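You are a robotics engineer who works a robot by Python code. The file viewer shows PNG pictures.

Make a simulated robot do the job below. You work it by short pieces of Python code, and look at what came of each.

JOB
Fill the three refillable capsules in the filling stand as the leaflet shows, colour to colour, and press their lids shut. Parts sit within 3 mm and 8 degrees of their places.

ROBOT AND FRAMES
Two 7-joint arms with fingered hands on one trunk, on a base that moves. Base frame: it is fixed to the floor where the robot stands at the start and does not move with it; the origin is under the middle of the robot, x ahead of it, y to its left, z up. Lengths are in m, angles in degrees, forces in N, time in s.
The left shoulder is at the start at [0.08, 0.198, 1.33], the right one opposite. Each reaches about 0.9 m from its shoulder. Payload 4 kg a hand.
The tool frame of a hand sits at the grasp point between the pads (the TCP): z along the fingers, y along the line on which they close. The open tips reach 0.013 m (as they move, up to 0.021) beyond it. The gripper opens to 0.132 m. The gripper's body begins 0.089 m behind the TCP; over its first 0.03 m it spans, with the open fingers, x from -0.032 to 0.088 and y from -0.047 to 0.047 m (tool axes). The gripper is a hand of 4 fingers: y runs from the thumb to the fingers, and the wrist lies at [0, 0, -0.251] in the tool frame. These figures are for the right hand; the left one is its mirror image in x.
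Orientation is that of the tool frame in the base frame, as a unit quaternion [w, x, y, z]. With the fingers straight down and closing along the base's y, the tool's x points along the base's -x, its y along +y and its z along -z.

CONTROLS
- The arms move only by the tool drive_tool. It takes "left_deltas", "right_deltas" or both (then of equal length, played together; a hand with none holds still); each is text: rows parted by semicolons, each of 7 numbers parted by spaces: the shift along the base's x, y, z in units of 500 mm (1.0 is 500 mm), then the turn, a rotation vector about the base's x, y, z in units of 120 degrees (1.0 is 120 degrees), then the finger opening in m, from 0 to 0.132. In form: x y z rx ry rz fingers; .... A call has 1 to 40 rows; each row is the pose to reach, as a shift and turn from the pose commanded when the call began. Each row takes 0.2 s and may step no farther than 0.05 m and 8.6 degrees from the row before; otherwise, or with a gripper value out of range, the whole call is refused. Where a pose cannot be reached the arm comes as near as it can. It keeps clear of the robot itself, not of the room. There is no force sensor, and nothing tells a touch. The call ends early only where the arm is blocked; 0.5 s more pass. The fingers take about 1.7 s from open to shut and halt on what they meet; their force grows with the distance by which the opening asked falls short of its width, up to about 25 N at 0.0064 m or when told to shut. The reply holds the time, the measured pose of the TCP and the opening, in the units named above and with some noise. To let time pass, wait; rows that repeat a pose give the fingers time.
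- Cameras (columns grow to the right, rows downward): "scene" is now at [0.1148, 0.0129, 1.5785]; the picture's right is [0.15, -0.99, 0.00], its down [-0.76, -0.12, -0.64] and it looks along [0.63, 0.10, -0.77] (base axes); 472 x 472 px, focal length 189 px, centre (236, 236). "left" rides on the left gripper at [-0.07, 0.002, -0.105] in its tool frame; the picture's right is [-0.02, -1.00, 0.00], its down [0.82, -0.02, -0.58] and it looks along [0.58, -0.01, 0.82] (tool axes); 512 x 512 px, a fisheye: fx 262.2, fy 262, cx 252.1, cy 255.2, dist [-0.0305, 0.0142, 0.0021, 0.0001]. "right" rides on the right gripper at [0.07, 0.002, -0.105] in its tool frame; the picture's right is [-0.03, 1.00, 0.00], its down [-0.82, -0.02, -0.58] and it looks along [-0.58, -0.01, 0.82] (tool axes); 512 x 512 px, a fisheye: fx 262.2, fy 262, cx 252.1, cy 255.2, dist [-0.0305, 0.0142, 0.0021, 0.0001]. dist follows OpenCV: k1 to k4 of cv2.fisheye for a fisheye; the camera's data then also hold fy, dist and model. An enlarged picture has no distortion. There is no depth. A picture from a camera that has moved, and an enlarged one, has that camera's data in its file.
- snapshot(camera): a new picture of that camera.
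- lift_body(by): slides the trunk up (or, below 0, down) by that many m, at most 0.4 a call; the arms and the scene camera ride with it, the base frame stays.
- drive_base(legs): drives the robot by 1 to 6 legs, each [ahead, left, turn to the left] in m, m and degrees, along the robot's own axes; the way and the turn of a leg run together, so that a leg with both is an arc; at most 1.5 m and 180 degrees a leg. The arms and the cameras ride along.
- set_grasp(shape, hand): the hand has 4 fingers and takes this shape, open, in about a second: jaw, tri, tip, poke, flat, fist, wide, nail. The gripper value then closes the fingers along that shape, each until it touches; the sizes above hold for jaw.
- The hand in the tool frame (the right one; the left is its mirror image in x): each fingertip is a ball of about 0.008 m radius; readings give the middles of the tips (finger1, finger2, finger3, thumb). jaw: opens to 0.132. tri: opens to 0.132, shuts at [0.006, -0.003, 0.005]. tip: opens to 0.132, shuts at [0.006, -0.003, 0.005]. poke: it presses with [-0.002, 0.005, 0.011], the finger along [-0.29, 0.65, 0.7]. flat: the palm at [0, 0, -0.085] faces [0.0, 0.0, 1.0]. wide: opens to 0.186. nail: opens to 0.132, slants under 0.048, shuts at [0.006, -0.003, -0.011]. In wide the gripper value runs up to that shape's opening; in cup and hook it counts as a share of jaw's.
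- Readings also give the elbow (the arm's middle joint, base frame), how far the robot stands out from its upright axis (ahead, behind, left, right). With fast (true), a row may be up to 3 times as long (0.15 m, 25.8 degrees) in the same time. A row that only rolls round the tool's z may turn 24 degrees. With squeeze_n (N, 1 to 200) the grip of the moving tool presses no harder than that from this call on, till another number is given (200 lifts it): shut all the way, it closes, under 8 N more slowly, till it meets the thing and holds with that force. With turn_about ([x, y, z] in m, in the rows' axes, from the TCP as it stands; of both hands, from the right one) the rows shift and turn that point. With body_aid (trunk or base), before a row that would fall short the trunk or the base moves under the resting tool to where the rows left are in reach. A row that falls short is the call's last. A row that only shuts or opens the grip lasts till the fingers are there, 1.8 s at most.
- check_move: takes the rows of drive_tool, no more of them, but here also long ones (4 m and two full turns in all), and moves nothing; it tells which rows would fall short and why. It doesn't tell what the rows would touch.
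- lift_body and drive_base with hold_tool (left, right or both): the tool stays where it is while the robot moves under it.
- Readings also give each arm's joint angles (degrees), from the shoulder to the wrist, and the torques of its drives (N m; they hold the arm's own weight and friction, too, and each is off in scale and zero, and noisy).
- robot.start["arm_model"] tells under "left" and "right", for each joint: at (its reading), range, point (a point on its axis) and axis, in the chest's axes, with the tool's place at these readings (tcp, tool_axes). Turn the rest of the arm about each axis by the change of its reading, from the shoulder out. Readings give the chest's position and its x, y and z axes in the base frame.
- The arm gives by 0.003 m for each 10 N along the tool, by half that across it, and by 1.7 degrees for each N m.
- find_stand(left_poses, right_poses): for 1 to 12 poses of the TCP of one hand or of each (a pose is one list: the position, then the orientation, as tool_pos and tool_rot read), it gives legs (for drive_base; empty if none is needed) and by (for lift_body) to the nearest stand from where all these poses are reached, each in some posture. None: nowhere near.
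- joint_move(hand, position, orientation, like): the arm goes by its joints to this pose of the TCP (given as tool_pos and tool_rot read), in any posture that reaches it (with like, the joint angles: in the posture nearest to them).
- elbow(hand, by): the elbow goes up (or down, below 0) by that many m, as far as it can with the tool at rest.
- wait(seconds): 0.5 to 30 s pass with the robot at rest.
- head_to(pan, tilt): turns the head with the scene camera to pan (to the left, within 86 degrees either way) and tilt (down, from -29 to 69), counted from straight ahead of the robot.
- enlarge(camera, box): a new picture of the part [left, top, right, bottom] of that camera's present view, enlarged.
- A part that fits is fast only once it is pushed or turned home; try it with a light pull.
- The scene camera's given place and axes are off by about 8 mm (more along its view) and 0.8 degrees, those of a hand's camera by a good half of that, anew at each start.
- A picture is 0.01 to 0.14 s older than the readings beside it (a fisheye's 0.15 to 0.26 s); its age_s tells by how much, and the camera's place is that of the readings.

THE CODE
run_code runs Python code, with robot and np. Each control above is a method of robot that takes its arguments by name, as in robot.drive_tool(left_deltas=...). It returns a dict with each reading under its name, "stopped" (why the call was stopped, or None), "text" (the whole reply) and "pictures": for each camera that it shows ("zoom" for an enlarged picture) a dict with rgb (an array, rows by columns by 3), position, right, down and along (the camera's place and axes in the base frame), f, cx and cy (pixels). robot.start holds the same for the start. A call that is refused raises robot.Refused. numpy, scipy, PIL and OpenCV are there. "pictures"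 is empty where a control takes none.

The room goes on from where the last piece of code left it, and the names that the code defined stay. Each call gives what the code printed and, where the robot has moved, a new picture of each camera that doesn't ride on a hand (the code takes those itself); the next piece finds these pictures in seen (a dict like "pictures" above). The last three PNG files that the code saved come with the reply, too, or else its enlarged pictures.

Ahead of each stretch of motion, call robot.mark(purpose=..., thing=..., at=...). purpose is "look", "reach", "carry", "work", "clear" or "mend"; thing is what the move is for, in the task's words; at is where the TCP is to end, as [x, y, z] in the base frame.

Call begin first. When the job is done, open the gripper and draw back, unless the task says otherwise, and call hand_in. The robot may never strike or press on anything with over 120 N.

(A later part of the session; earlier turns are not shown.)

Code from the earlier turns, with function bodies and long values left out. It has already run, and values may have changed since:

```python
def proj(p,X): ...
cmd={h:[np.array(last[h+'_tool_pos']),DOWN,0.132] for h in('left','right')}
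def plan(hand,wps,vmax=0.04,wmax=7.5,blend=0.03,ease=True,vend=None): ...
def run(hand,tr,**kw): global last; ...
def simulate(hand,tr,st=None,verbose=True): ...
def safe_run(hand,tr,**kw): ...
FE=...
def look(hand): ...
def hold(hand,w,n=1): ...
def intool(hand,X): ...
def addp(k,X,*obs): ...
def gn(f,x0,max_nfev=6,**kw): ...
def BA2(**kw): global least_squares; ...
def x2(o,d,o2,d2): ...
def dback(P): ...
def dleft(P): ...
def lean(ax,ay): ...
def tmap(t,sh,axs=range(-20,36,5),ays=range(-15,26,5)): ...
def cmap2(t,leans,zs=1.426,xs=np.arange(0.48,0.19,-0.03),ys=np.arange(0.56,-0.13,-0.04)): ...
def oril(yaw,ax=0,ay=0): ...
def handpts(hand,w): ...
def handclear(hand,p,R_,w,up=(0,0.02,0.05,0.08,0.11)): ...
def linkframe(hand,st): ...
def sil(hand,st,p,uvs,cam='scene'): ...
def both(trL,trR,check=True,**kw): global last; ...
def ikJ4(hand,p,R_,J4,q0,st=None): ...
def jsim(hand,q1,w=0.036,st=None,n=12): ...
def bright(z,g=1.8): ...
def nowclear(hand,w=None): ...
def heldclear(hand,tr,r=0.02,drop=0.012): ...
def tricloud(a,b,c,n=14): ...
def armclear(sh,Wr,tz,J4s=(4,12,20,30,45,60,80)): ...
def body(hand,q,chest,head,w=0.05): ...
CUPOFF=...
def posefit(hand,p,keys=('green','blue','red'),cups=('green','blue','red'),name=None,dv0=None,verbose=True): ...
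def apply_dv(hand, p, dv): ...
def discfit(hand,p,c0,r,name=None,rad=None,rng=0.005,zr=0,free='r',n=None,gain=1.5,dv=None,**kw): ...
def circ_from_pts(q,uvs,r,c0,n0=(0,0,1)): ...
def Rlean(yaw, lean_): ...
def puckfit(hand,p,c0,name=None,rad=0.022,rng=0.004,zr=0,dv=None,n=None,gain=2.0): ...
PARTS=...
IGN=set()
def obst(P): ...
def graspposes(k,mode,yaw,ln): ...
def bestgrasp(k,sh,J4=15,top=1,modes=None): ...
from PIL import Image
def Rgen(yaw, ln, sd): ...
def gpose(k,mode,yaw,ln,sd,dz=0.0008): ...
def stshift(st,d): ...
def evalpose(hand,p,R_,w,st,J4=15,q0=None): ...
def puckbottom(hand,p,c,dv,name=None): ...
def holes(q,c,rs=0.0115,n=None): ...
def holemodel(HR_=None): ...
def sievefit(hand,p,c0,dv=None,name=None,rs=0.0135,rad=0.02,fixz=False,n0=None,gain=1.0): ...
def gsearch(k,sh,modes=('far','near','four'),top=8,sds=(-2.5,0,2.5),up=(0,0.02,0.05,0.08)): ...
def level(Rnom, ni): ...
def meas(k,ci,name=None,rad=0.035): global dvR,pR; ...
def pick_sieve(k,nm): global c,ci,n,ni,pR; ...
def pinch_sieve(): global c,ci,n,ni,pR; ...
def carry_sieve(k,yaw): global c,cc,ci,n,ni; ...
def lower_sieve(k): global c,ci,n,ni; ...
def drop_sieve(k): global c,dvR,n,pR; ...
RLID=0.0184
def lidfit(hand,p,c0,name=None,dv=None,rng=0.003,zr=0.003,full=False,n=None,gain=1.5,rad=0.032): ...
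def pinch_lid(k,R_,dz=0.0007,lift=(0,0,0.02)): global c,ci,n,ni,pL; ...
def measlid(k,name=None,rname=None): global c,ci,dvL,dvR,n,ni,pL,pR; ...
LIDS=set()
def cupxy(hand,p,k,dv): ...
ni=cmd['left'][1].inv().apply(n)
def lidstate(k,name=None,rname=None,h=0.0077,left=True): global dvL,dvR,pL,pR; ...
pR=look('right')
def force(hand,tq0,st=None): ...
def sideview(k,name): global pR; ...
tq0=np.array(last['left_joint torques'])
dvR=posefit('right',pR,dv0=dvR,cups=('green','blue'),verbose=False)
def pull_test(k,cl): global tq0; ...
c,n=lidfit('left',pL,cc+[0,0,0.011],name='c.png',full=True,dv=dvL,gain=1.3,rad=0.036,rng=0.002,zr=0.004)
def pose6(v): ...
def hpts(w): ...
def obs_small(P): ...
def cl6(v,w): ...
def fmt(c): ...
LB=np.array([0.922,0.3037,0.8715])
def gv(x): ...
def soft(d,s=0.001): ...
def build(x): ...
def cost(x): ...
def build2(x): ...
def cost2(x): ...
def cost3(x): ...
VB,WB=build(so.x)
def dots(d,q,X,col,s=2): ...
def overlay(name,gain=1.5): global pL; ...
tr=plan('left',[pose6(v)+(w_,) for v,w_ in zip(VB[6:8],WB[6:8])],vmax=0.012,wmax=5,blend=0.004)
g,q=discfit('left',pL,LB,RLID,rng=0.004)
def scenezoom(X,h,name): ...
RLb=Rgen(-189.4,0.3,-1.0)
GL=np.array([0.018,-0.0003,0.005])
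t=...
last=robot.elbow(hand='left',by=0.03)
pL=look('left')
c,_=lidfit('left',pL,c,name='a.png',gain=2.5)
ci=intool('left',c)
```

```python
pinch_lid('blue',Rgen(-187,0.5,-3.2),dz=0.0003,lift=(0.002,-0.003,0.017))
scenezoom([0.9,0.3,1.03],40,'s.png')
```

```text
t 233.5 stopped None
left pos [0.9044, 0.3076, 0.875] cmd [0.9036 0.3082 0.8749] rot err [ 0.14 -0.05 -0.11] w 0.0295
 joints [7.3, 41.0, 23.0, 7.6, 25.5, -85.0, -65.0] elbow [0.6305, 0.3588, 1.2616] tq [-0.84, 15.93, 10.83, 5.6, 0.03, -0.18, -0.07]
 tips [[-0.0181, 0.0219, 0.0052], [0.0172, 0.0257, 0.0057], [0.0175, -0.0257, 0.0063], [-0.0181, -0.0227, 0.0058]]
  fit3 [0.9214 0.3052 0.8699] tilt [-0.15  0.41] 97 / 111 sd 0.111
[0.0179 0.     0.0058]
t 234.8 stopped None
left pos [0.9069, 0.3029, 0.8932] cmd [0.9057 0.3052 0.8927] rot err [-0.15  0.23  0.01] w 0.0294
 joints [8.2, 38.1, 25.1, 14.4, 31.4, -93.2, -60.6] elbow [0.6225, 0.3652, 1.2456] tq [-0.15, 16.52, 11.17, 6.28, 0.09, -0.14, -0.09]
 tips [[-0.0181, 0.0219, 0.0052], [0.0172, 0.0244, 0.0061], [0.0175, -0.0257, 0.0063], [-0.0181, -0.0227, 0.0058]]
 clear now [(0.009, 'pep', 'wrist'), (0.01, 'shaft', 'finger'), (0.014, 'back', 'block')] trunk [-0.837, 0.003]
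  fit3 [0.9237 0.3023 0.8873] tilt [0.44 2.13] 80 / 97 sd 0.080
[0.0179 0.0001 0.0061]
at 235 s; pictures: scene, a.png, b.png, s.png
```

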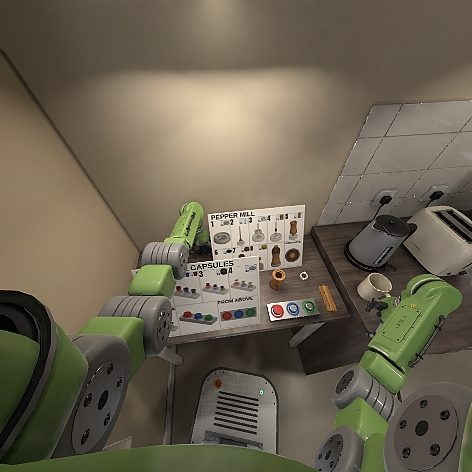

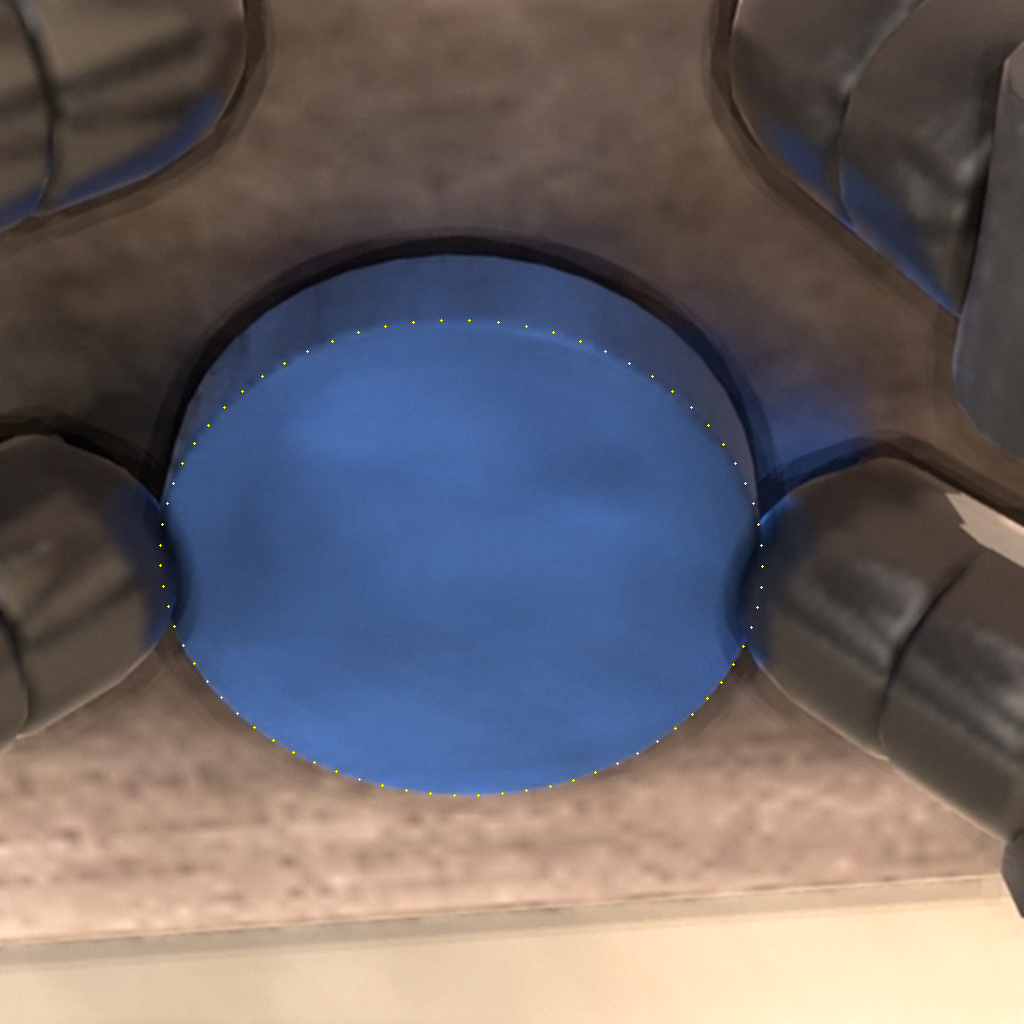

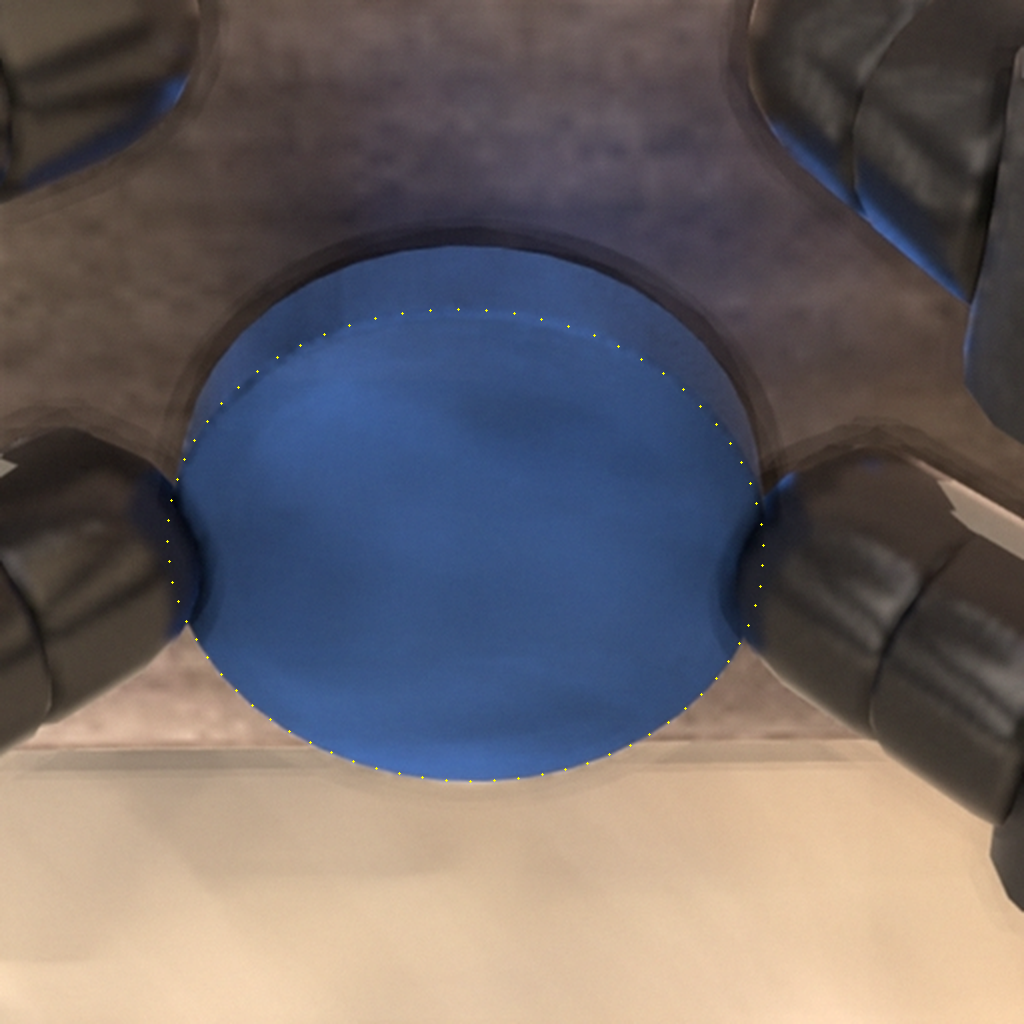

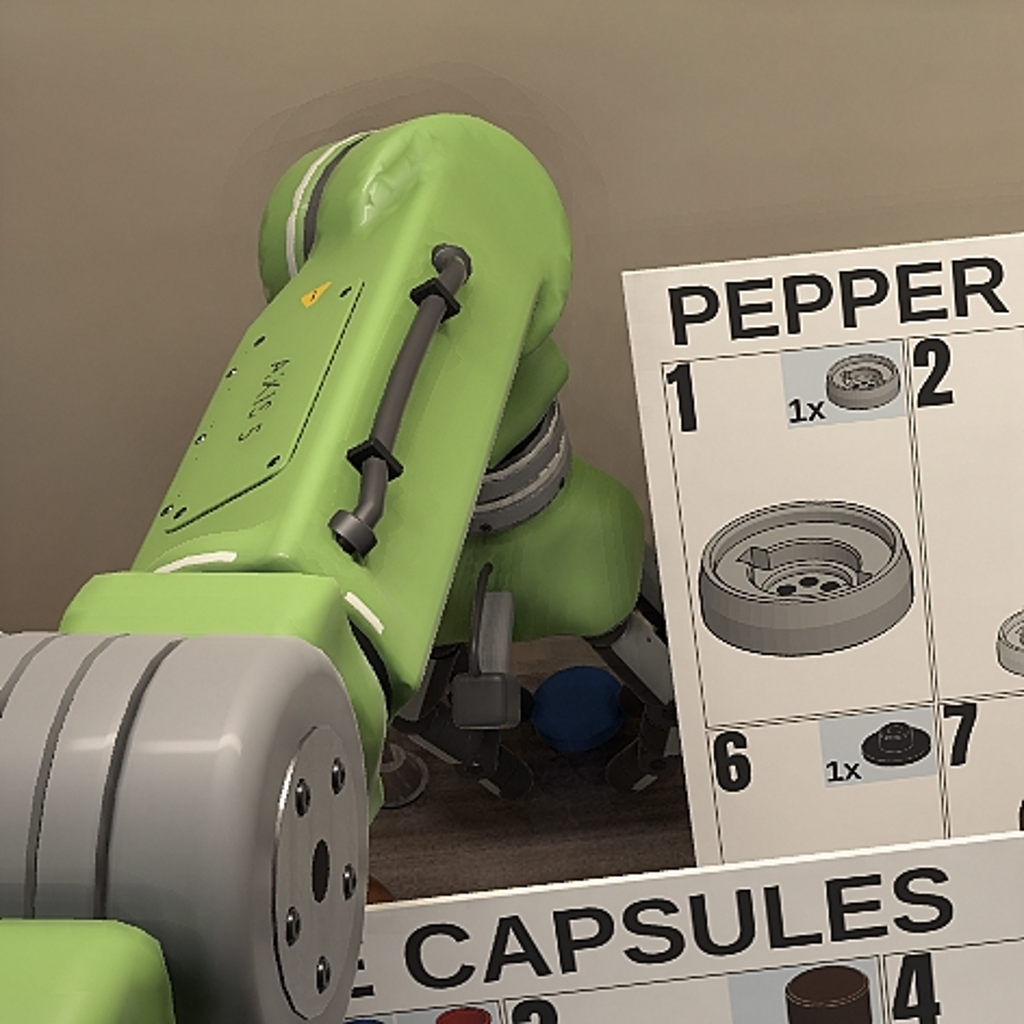

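```python
del PARTS['lid blue'];IGN.clear();w=0.029
cmd['left'][0]=cmd['left'][0]-[-0.0005,0.0008,0]
cc=FE['ring blue']+CUPOFF['blue'];RP=level(Rlean(-168,0),ni);tP=cc+[0,0,0.021]-RP.apply(ci);print(tP)
tr=plan('left',[pose6(VB[i])+(w,) for i in(6,5,4,3,2)],vmax=0.016,wmax=5,blend=0.005)
tr=tr[:-2]+[tr[-1]];keep=list(cmd['left']);cmd['left']=list(tr[-1])
tr+=plan('left',[pose6(VB[1])+(w,),((0.795,0.27,1.11),Rgen(-166,0,0),w),((0.775,0.02,1.125),Rgen(-165,0,0),w),((0.62,-0.045,1.075),RP,w),(tP+[0,-0.001,0.05],RP,w),(tP,RP,w)],blend=0.06);cmd['left']=keep
print(len(tr));q=simulate('left',tr[:14]);q=simulate('left',tr,verbose=False);print(q.round(0))
```

```text
[ 0.5443 -0.0456  0.9291]
35
0 [0.9065 0.3013 0.8961] [  8.  38.  26.  14.  32. -93. -58.] 0.0 0.0 [(0.01, 'shaft', 'finger'), (0.011, 'pep', 'wrist')]
1 [0.9066 0.2957 0.9011] [  8.  37.  27.  13.  33. -94. -54.] 0.0 0.0 [(0.011, 'pep', 'wrist'), (0.011, 'shaft', 'finger')]
2 [0.9066 0.2901 0.9061] [  8.  36.  29.  13.  34. -94. -49.] 0.0 0.0 [(0.013, 'pep', 'wrist'), (0.014, 'back', 'block')]
3 [0.9055 0.287  0.9114] [  8.  35.  32.  12.  36. -95. -44.] 0.0 0.0 [(0.014, 'pep', 'palm'), (0.015, 'shaft', 'finger')]
4 [0.9018 0.2898 0.9173] [  9.  31.  38.  12.  37. -96. -40.] 0.0 0.0 [(0.012, 'pep', 'palm'), (0.012, 'shaft', 'finger')]
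5 [0.8977 0.2933 0.9234] [  9.  27.  43.  12.  38. -97. -35.] 0.0 0.0 [(0.012, 'pep', 'palm'), (0.012, 'shaft', 'finger')]
6 [0.8931 0.2975 0.9302] [ 10.  23.  48.  13.  39. -98. -31.] 0.0 0.0 [(0.014, 'pep', 'palm'), (0.016, 'shaft', 'finger')]
7 [0.8866 0.305  0.939 ] [  11.   19.   53.   13.   40. -100.  -27.] 0.0 0.0 [(0.018, 'pep', 'palm'), (0.02, 'shaft', 'finger')]
8 [0.8793 0.3138 0.9488] [  12.   14.   59.   14.   41. -102.  -24.] 0.0 0.0 [(0.02, 'pep', 'finger'), (0.027, 'shaft', 'finger')]
9 [0.8717 0.3214 0.9594] [  12.   10.   64.   15.   42. -104.  -22.] 0.0 0.0 [(0.02, 'pep', 'finger'), (0.034, 'shaft', 'finger')]
10 [0.8638 0.327  0.9711] [  13.    7.   69.   16.   43. -107.  -20.] 0.0 0.0 [(0.016, 'pep', 'finger'), (0.04, 'shaft', 'tip')]
11 [0.8559 0.3325 0.9827] [  13.    3.   73.   17.   44. -109.  -19.] 0.0 0.0 [(0.016, 'pep', 'finger'), (0.046, 'shaft', 'tip')]
12 [0.8483 0.3331 0.9956] [  13.    1.   77.   17.   45. -112.  -19.] 0.0 0.0 [(0.017, 'pep', 'finger'), (0.052, 'shaft', 'tip')]
13 [0.8409 0.3324 1.0088] [  12.   -1.   80.   17.   46. -115.  -19.] 0.0 0.0 [(0.022, 'pep', 'finger'), (0.058, 'shaft', 'tip')]
worst (0.01, 'shaft', 'finger', 0)
worst (0.01, 'shaft', 'finger', 0)
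[ -50.    4.   66.   17.   33. -104.   22.]
at 235 s; pictures: none, as the robot has not moved
```

```python
safe_run('left',tr);nowclear('left')
measlid('blue','a.png','b.png')
dvR=posefit('right',pR,dv0=dvR,cups=());cb=cupxy('right',pR,'blue',dvR)
scenezoom([0.85,0.42,0.92],50,'s.png')
```

```text
t 242.9 stopped None
left pos [0.5462, -0.0454, 0.9271] cmd [ 0.5443 -0.0456  0.9291] rot err [0.16 0.25 0.17] w 0.0295
 joints [-49.5, 4.3, 61.7, 24.7, 35.9, -109.0, 24.1] elbow [0.429, 0.2415, 1.2096] tq [-0.19, 11.91, 12.17, 6.98, 0.04, -0.06, -0.13]
 tips [[-0.0181, 0.0219, 0.0052], [0.0187, 0.0227, 0.0046], [0.0183, -0.0241, 0.0046], [-0.0181, -0.0227, 0.0058]]
 clear now [(0.011, 'cups', 'tip'), (0.026, 'stand', 'tip'), (0.076, 'leaf', 'finger')] trunk [-0.831, 0.009]
 pose dv [-1.13 -2.25 -0.01 -0.29 -0.01  0.01] [('green', 'ring out', 104), ('green', 'cup', 28), ('blue', 'ring out', 77), ('blue', 'ring in', 21), ('red', 'ring out', 10), ('red', 'ring in', 12)] inl 0.99 sd 0.074
  fit3 [ 0.5617 -0.0422  0.9212] tilt [0.24 1.32] 97 / 110 sd 0.081
 in tool [0.0183 0.     0.0054] off [-0.14 -0.12 19.3 ]
 pose dv [1.61 2.17 0.51 0.01 0.08 0.06] [('green', 'ring out', 108), ('green', 'ring in', 58), ('blue', 'ring out', 66), ('blue', 'ring in', 67), ('red', 'ring out', 28), ('red', 'ring in', 14)] inl 1.0 sd 0.052
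 cup [ 0.5625 -0.0422  0.9019] r 0.01519 65 sd 0.137
   cup moved [ 0.66 -0.11  0.  ]
at 243 s; pictures: scene, a.png, b.png, s.png
```

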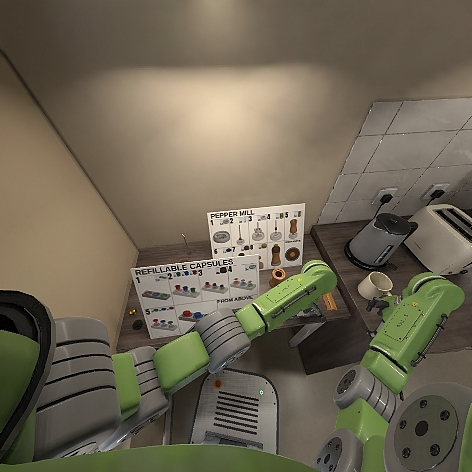

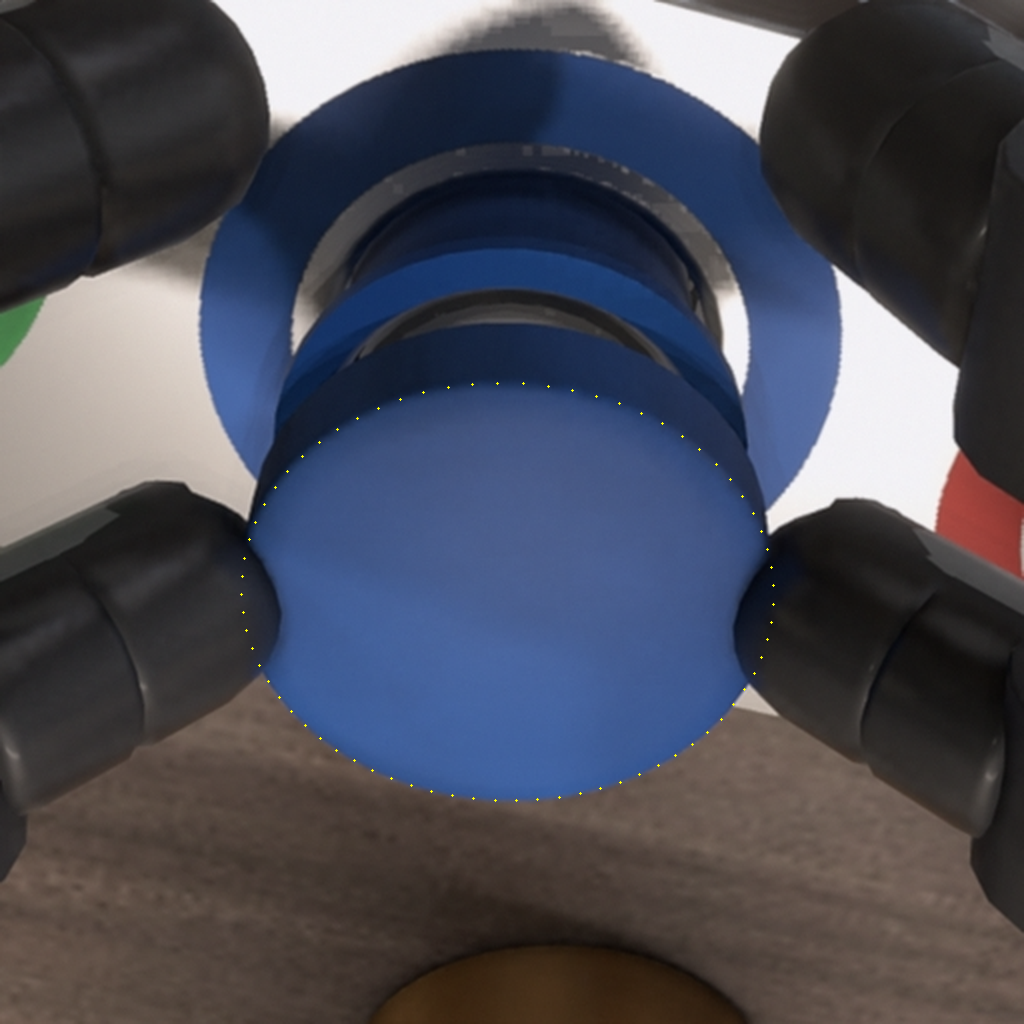

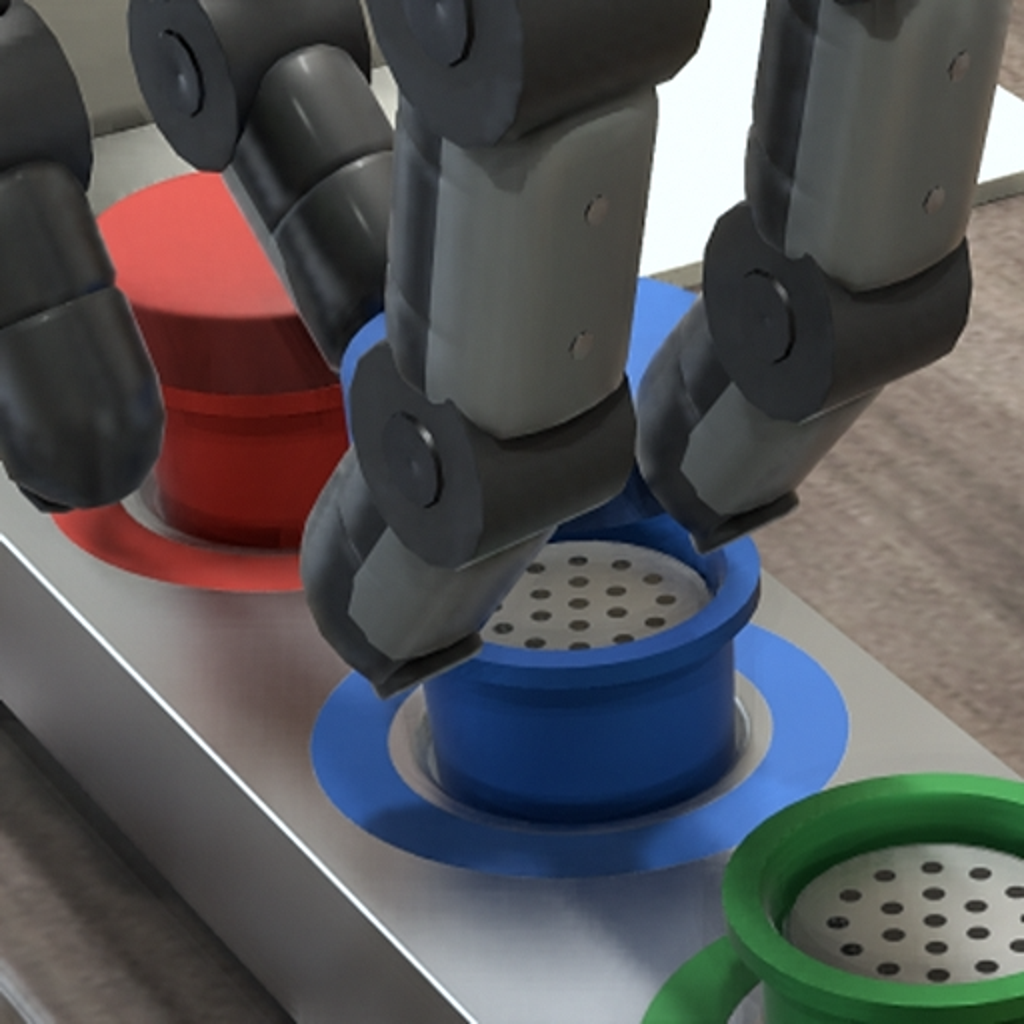

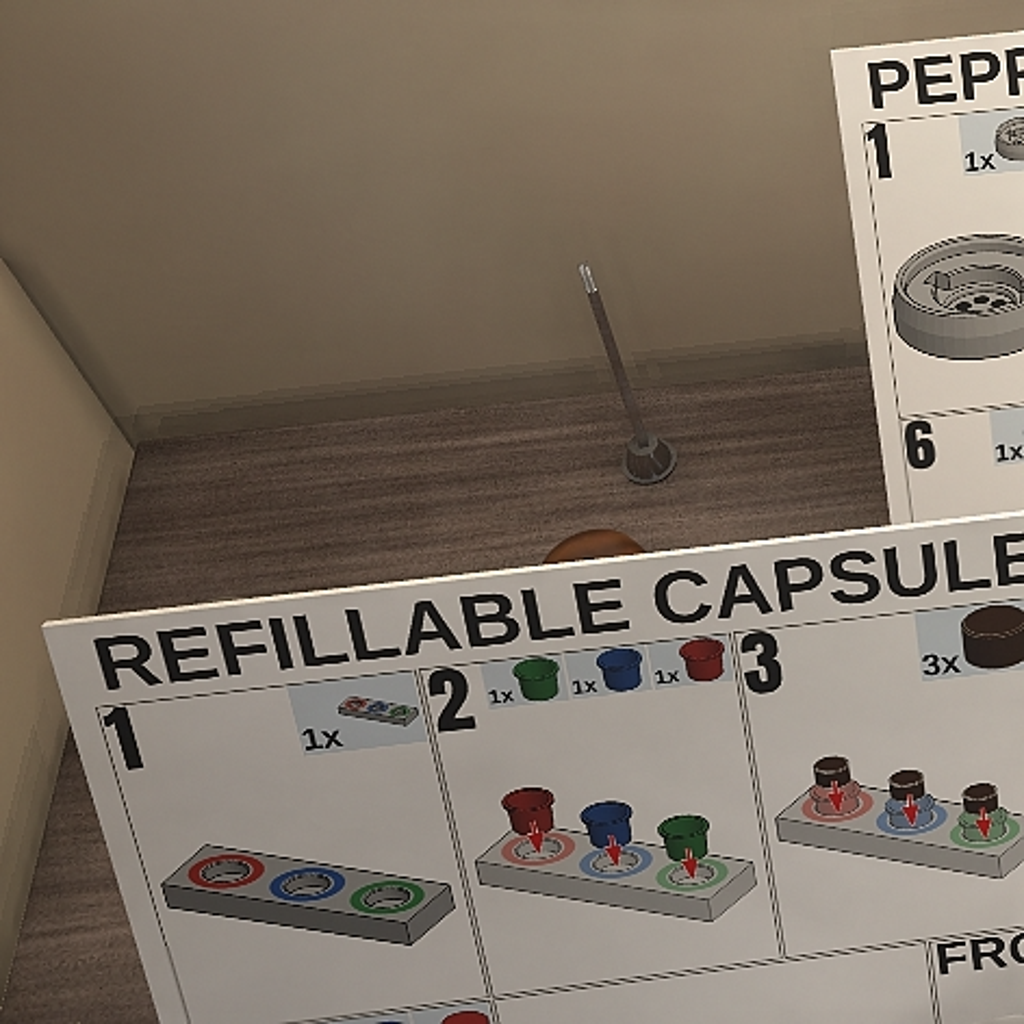

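```python
CUPOFF['blue']=CUPOFF['blue']+[0.0006,-0.0001,0];cc=FE['ring blue']+CUPOFF['blue']
def set_lid(k):
    global ci,ni,RP
    cc=FE['ring '+k]+CUPOFF[k];w=cmd['left'][2]
    ci=intool('left',c);ni=cmd['left'][1].inv().apply(n);RP=level(cmd['left'][1],ni)
    t=cc+[0,0,0.0135]-RP.apply(ci);print((t-cmd['left'][0])*1000)
    safe_run('left',plan('left',[(t,RP,w)],vmax=0.005))
    measlid(k,'a.png')
    e=(c-cc)[:2]
    if np.linalg.norm(e)>0.0012 or np.degrees(np.arccos(n[2]))>2.5: print('not centred');return False
    t=cmd['left'][0]+[-0.8*e[0],-0.8*e[1],0.0063-(c-cc)[2]]
    safe_run('left',plan('left',[(t,cmd['left'][1],w)],vmax=0.003))
    measlid(k,'a.png','b.png');return True
set_lid('blue')
```

```text
[ 0.7132 -0.1078 -5.9614]
t 244.0 stopped None
left pos [0.5456, -0.0458, 0.9216] cmd [ 0.5445 -0.0461  0.9208] rot err [-0.14 -0.16 -0.1 ] w 0.0294
 joints [-50.0, 5.6, 60.3, 23.8, 34.9, -108.7, 24.5] elbow [0.4264, 0.241, 1.2102] tq [-0.19, 12.66, 11.63, 6.37, 0.08, -0.12, -0.07]
 tips [[-0.0181, 0.0219, 0.0052], [0.0187, 0.0227, 0.0046], [0.0183, -0.0241, 0.0046], [-0.0181, -0.0227, 0.0058]]
 pose dv [ 1.05  0.87 -1.4  -0.3  -0.07 -0.03] [('green', 'ring out', 105), ('green', 'ring in', 12), ('green', 'cup', 31), ('blue', 'ring out', 85), ('blue', 'ring in', 15), ('red', 'ring out', 10), ('red', 'ring in', 10)] inl 0.99 sd 0.071
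  fit3 [ 0.5622 -0.0415  0.9159] tilt [-0.11  0.36] 97 / 104 sd 0.074
 in tool [ 0.0182 -0.      0.0052] off [-0.25  0.67 14.02]
t 245.2 stopped None
left pos [0.5451, -0.0451, 0.9138] cmd [ 0.5446 -0.0459  0.9134] rot err [ 0.09 -0.05 -0.12] w 0.0292
 joints [-50.0, 6.3, 58.8, 23.7, 34.2, -107.3, 23.8] elbow [0.4253, 0.2392, 1.2103] tq [-0.39, 11.63, 10.68, 6.19, 0.05, 0.02, -0.12]
 tips [[-0.0181, 0.0219, 0.0052], [0.0187, 0.0227, 0.0046], [0.0183, -0.0241, 0.0046], [-0.0181, -0.0227, 0.0058]]
 pose dv [-0.25 -1.56 -0.04 -0.11  0.02  0.12] [('green', 'ring out', 106), ('green', 'cup', 33), ('blue', 'ring out', 68)] inl 0.99 sd 0.082
  fit3 [ 0.5628 -0.0422  0.9094] tilt [0.06 0.34] 98 / 106 sd 0.076
 in tool [ 0.0184 -0.0001  0.0053] off [ 0.32 -0.05  7.51]
at 245 s; pictures: scene, a.png, b.png
```

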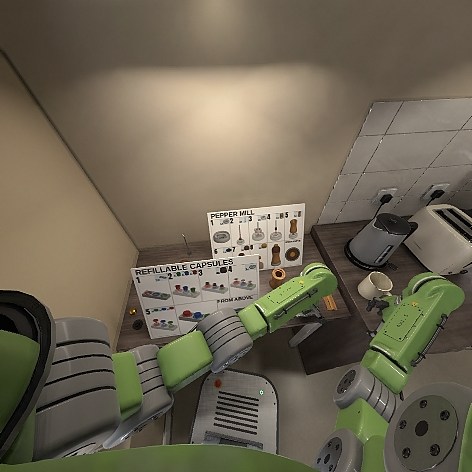

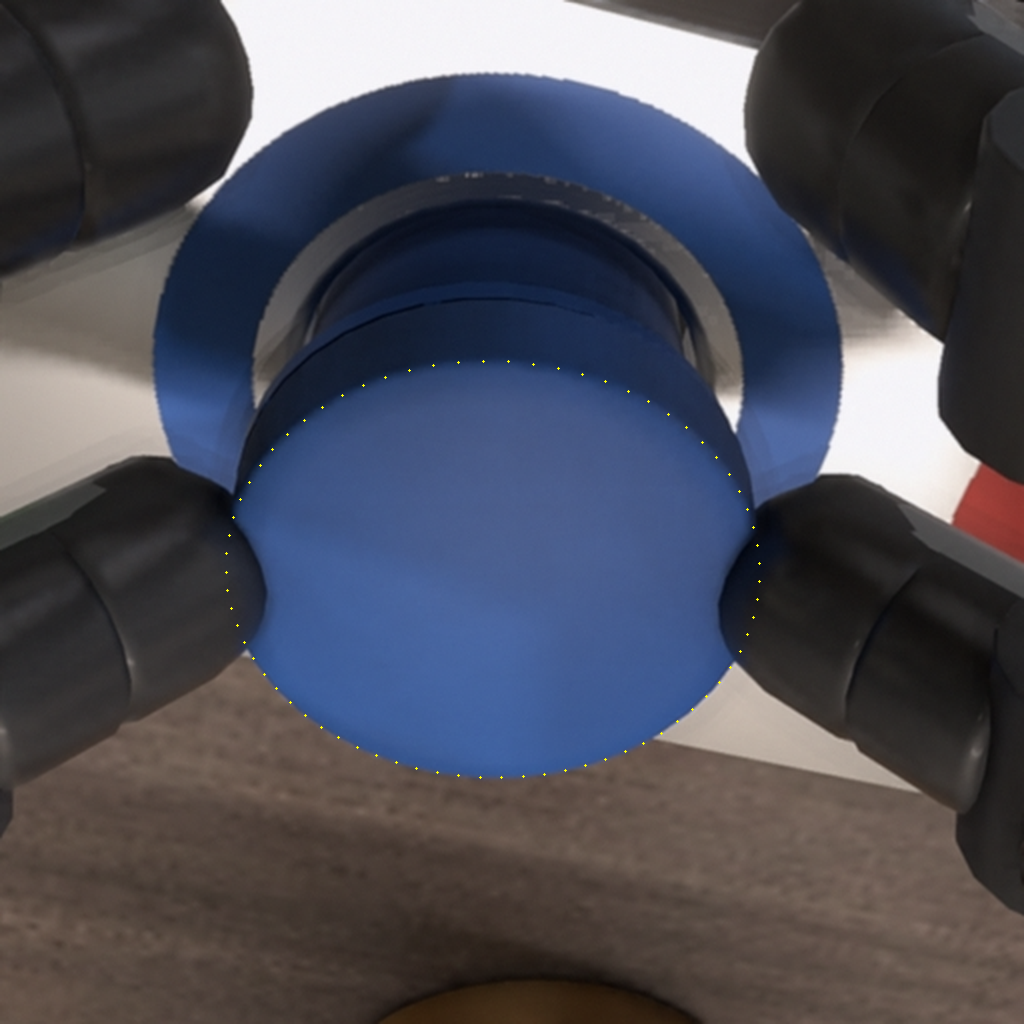

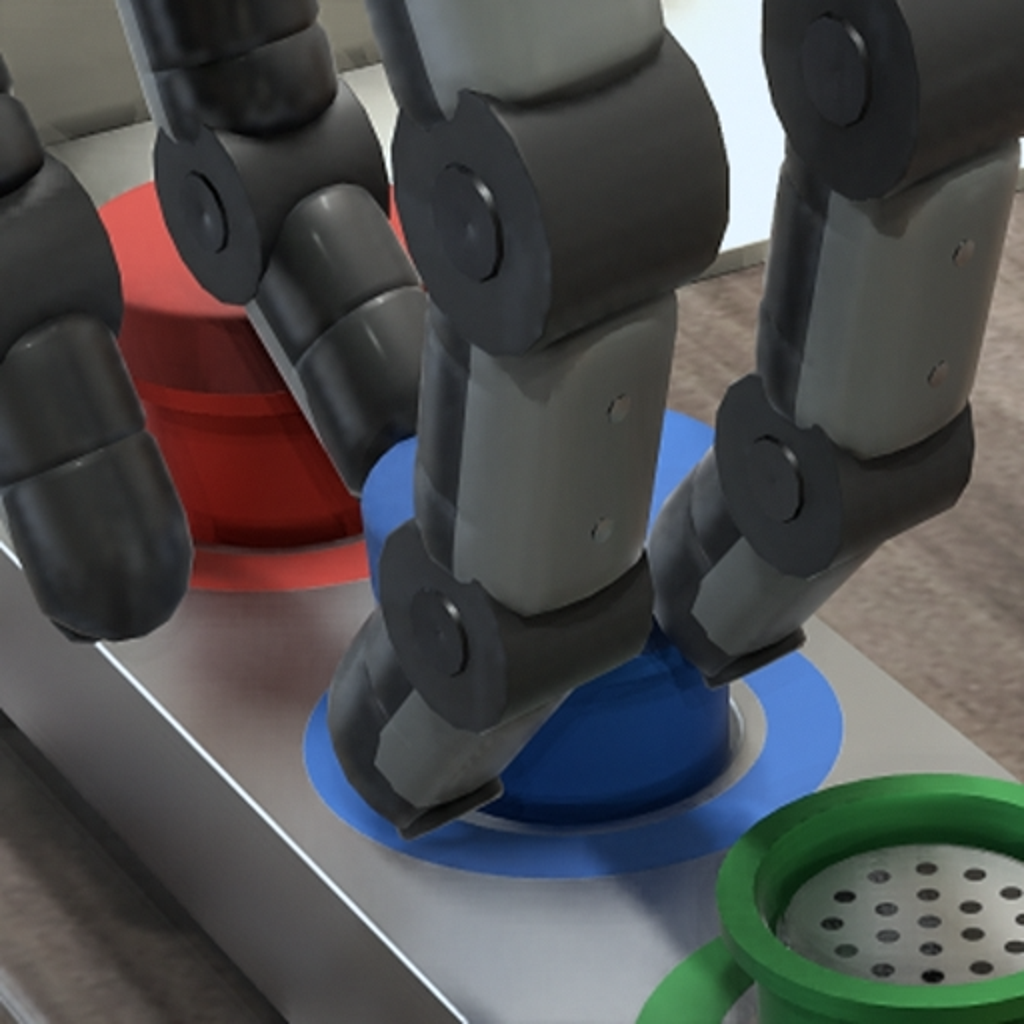

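```python
def release_lid(k):
    LIDS.add(k)
    robot.mark(purpose='work',thing='%s lid, press shut'%k,at=(cmd['left'][0]+[0,0,0.005]).round(3).tolist())
    run('left',hold('left',0.054,4))
    return lidstate(k,'a.png',None)
def press_lid(k,cl,over=0.0125):
    global tq0
    cc=FE['ring '+k]+CUPOFF[k];R_=cmd['left'][1];top=np.r_[cl[:2],cc[2]+0.0077];tc=top+[0,0,0.0103]-R_.apply([0.018,0.0005,0.006])
    up=tc+[0,0,0.005];p0=cmd['left'][0].copy()
    safe_run('left',[(p0+(up-p0)*0.4,R_,0.054),(p0+(up-p0)*0.85,R_,0.054),(up,R_,0.052),(up,R_,0.0)],squeeze_n=25)
    tq0=np.array(last['left_joint torques'])
    safe_run('left',plan('left',[(tc,R_,0.0),(tc+[-0.0005,0.0007,-over],R_,0.0)],vmax=0.004,blend=0));force('left',tq0)
    sideview(k,'b.png');return tc,R_
cl=release_lid('blue')
if np.linalg.norm((cl-cc)[:2])<0.0015 and (cl-cc)[2]<0.009: tc,RT=press_lid('blue',cl)
```

```text
t 247.2 stopped None
left pos [0.546, -0.0465, 0.9137] cmd [ 0.5448 -0.0462  0.9146] rot err [ 0.11  0.11 -0.16] w 0.0531
 joints [-50.0, 6.3, 58.7, 23.7, 34.2, -107.2, 23.8] elbow [0.4285, 0.238, 1.2068] tq [-0.26, 12.57, 11.84, 6.61, 0.01, -0.05, -0.11]
 tips [[-0.0181, 0.035, 0.0047], [0.0176, 0.0343, 0.006], [0.0179, -0.0337, 0.005], [-0.0179, -0.0349, 0.0049]]
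  fit3 [ 0.5623 -0.042   0.9097] tilt [0.33 0.62] 109 / 117 sd 0.061
 L: lid off [-0.08  0.16  7.82]
t 250.5 stopped None
left pos [0.545, -0.0468, 0.9312] cmd [ 0.5446 -0.0453  0.9308] rot err [ 0.17  0.08 -0.1 ] w 0.0
 joints [-50.0, 5.2, 62.0, 23.6, 35.6, -110.2, 25.2] elbow [0.427, 0.2417, 1.2161] tq [-0.31, 12.43, 11.87, 6.59, 0.0, -0.06, -0.12]
 tips [[-0.0179, 0.0057, 0.0051], [0.0179, 0.0042, 0.0049], [0.0184, -0.0056, 0.0053], [-0.0174, -0.0055, 0.0033]]
t 252.1 stopped None
left pos [0.5454, -0.0485, 0.9231] cmd [ 0.5441 -0.0446  0.9133] rot err [-0.33 -0.67 -0.1 ] w 0.0
 joints [-50.2, 5.9, 60.1, 23.8, 34.2, -108.0, 24.3] elbow [0.425, 0.2374, 1.2124] tq [1.24, 4.35, 4.26, 1.34, -0.39, -0.1, -0.15]
 tips [[-0.018, 0.0061, 0.0045], [0.0183, 0.0041, 0.0041], [0.018, -0.0056, 0.0044], [-0.0183, -0.0043, 0.0029]]
  force up 16.3 3d [-2.  -2.6 14.9]
at 252 s; pictures: scene, a.png, b.png
```

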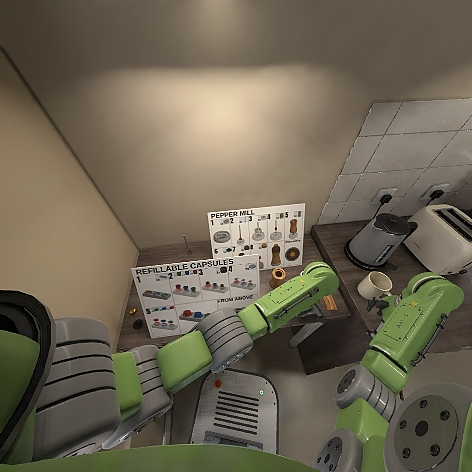

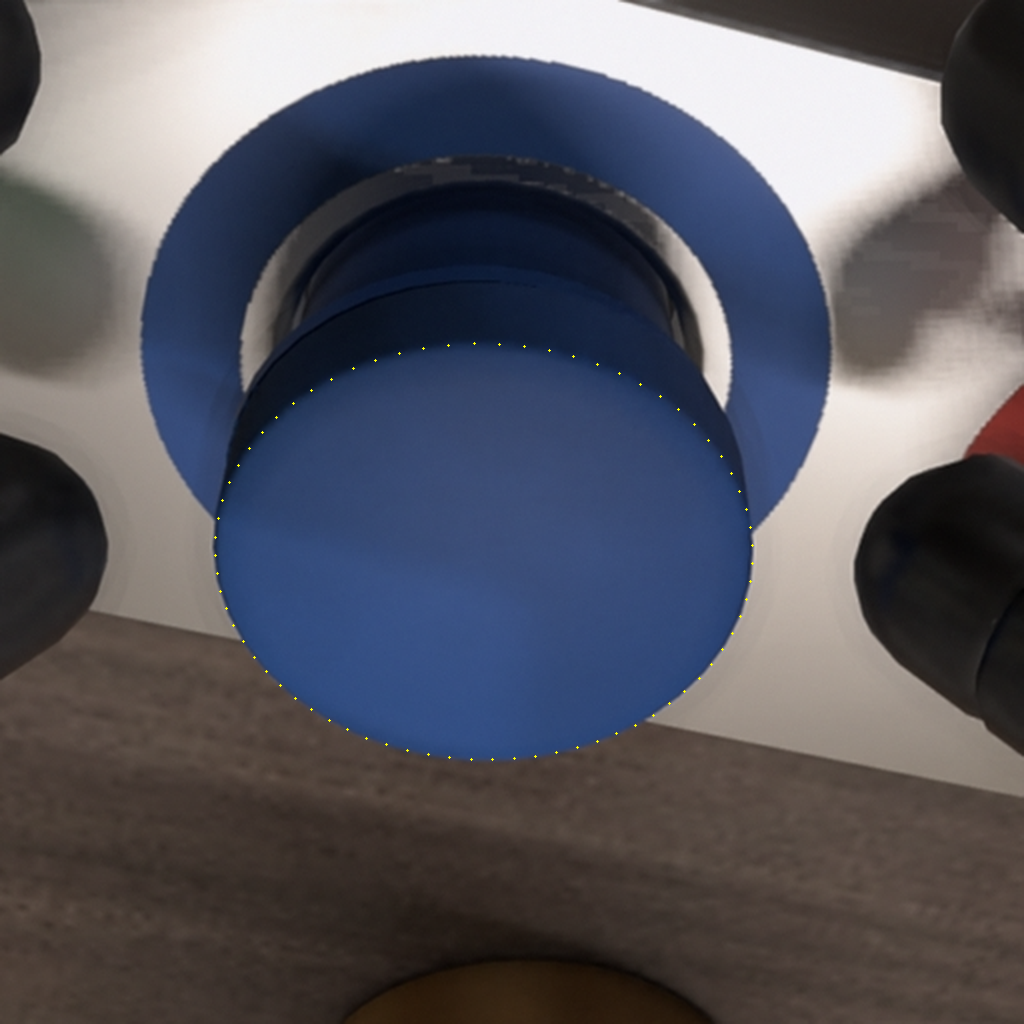

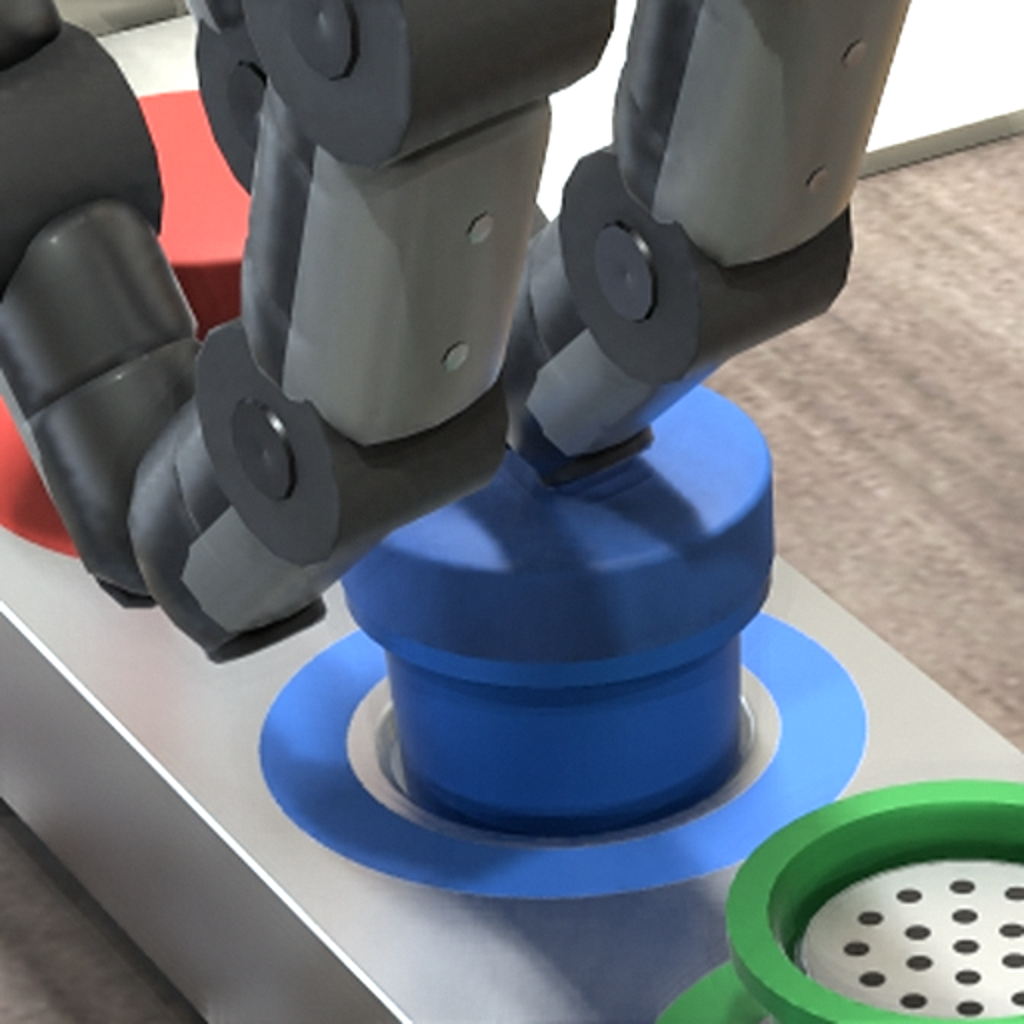

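```python
def unload(tc,R_):
    safe_run('left',plan('left',[(tc+[0,0,0.005],R_,0.0)],vmax=0.008)+[(tc+[0,0,0.005],R_,0.048)])
unload(tc,RT)
cl=lidstate('blue','c.png',None)
tT,RT=pull_test('blue',cl)
```

```text
t 254.0 stopped None
left pos [0.5465, -0.0459, 0.9305] cmd [ 0.5446 -0.0453  0.9308] rot err [ 0.18 -0.04 -0.1 ] w 0.047
 joints [-50.0, 5.1, 62.3, 23.5, 35.6, -110.2, 25.2] elbow [0.4277, 0.2391, 1.2131] tq [-0.2, 12.82, 11.6, 6.47, -0.01, 0.0, -0.12]
 tips [[-0.0179, 0.0324, 0.0051], [0.0186, 0.0315, 0.0049], [0.0171, -0.0317, 0.0064], [-0.0171, -0.0322, 0.0051]]
  fit3 [ 0.5619 -0.0426  0.9103] tilt [0.53 0.61] 114 / 118 sd 0.082
 L: lid off [-0.56 -0.36  8.44]
t 256.1 stopped None
left pos [0.5462, -0.0461, 0.9147] cmd [ 0.5443 -0.0463  0.9137] rot err [ 0.09 -0.1  -0.12] w 0.0308
 joints [-50.0, 6.3, 59.0, 23.3, 34.1, -107.1, 23.7] elbow [0.429, 0.2382, 1.2122] tq [-0.27, 12.7, 11.98, 6.76, 0.02, -0.04, -0.11]
 tips [[-0.0173, 0.0183, 0.0039], [0.0182, 0.0255, 0.0049], [0.0186, -0.0244, 0.0051], [-0.0182, -0.0198, 0.0034]]
t 257.0 stopped None
left pos [0.5451, -0.0468, 0.9184] cmd [ 0.5443 -0.0463  0.9182] rot err [ 0.09 -0.1  -0.12] w 0.0319
 joints [-50.1, 6.1, 59.7, 23.3, 34.4, -107.7, 24.1] elbow [0.4268, 0.2357, 1.2113] tq [-0.29, 13.22, 11.76, 6.49, 0.02, -0.05, -0.12]
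 tips [[-0.0181, 0.0243, 0.0042], [0.0178, 0.0241, 0.0061], [0.0181, -0.0265, 0.0059], [-0.0183, -0.0242, 0.0052]]
  force up -0.1 3d [-1.4  3.5  3.2]
at 257 s; pictures: scene, c.png, a.png, b.png
```

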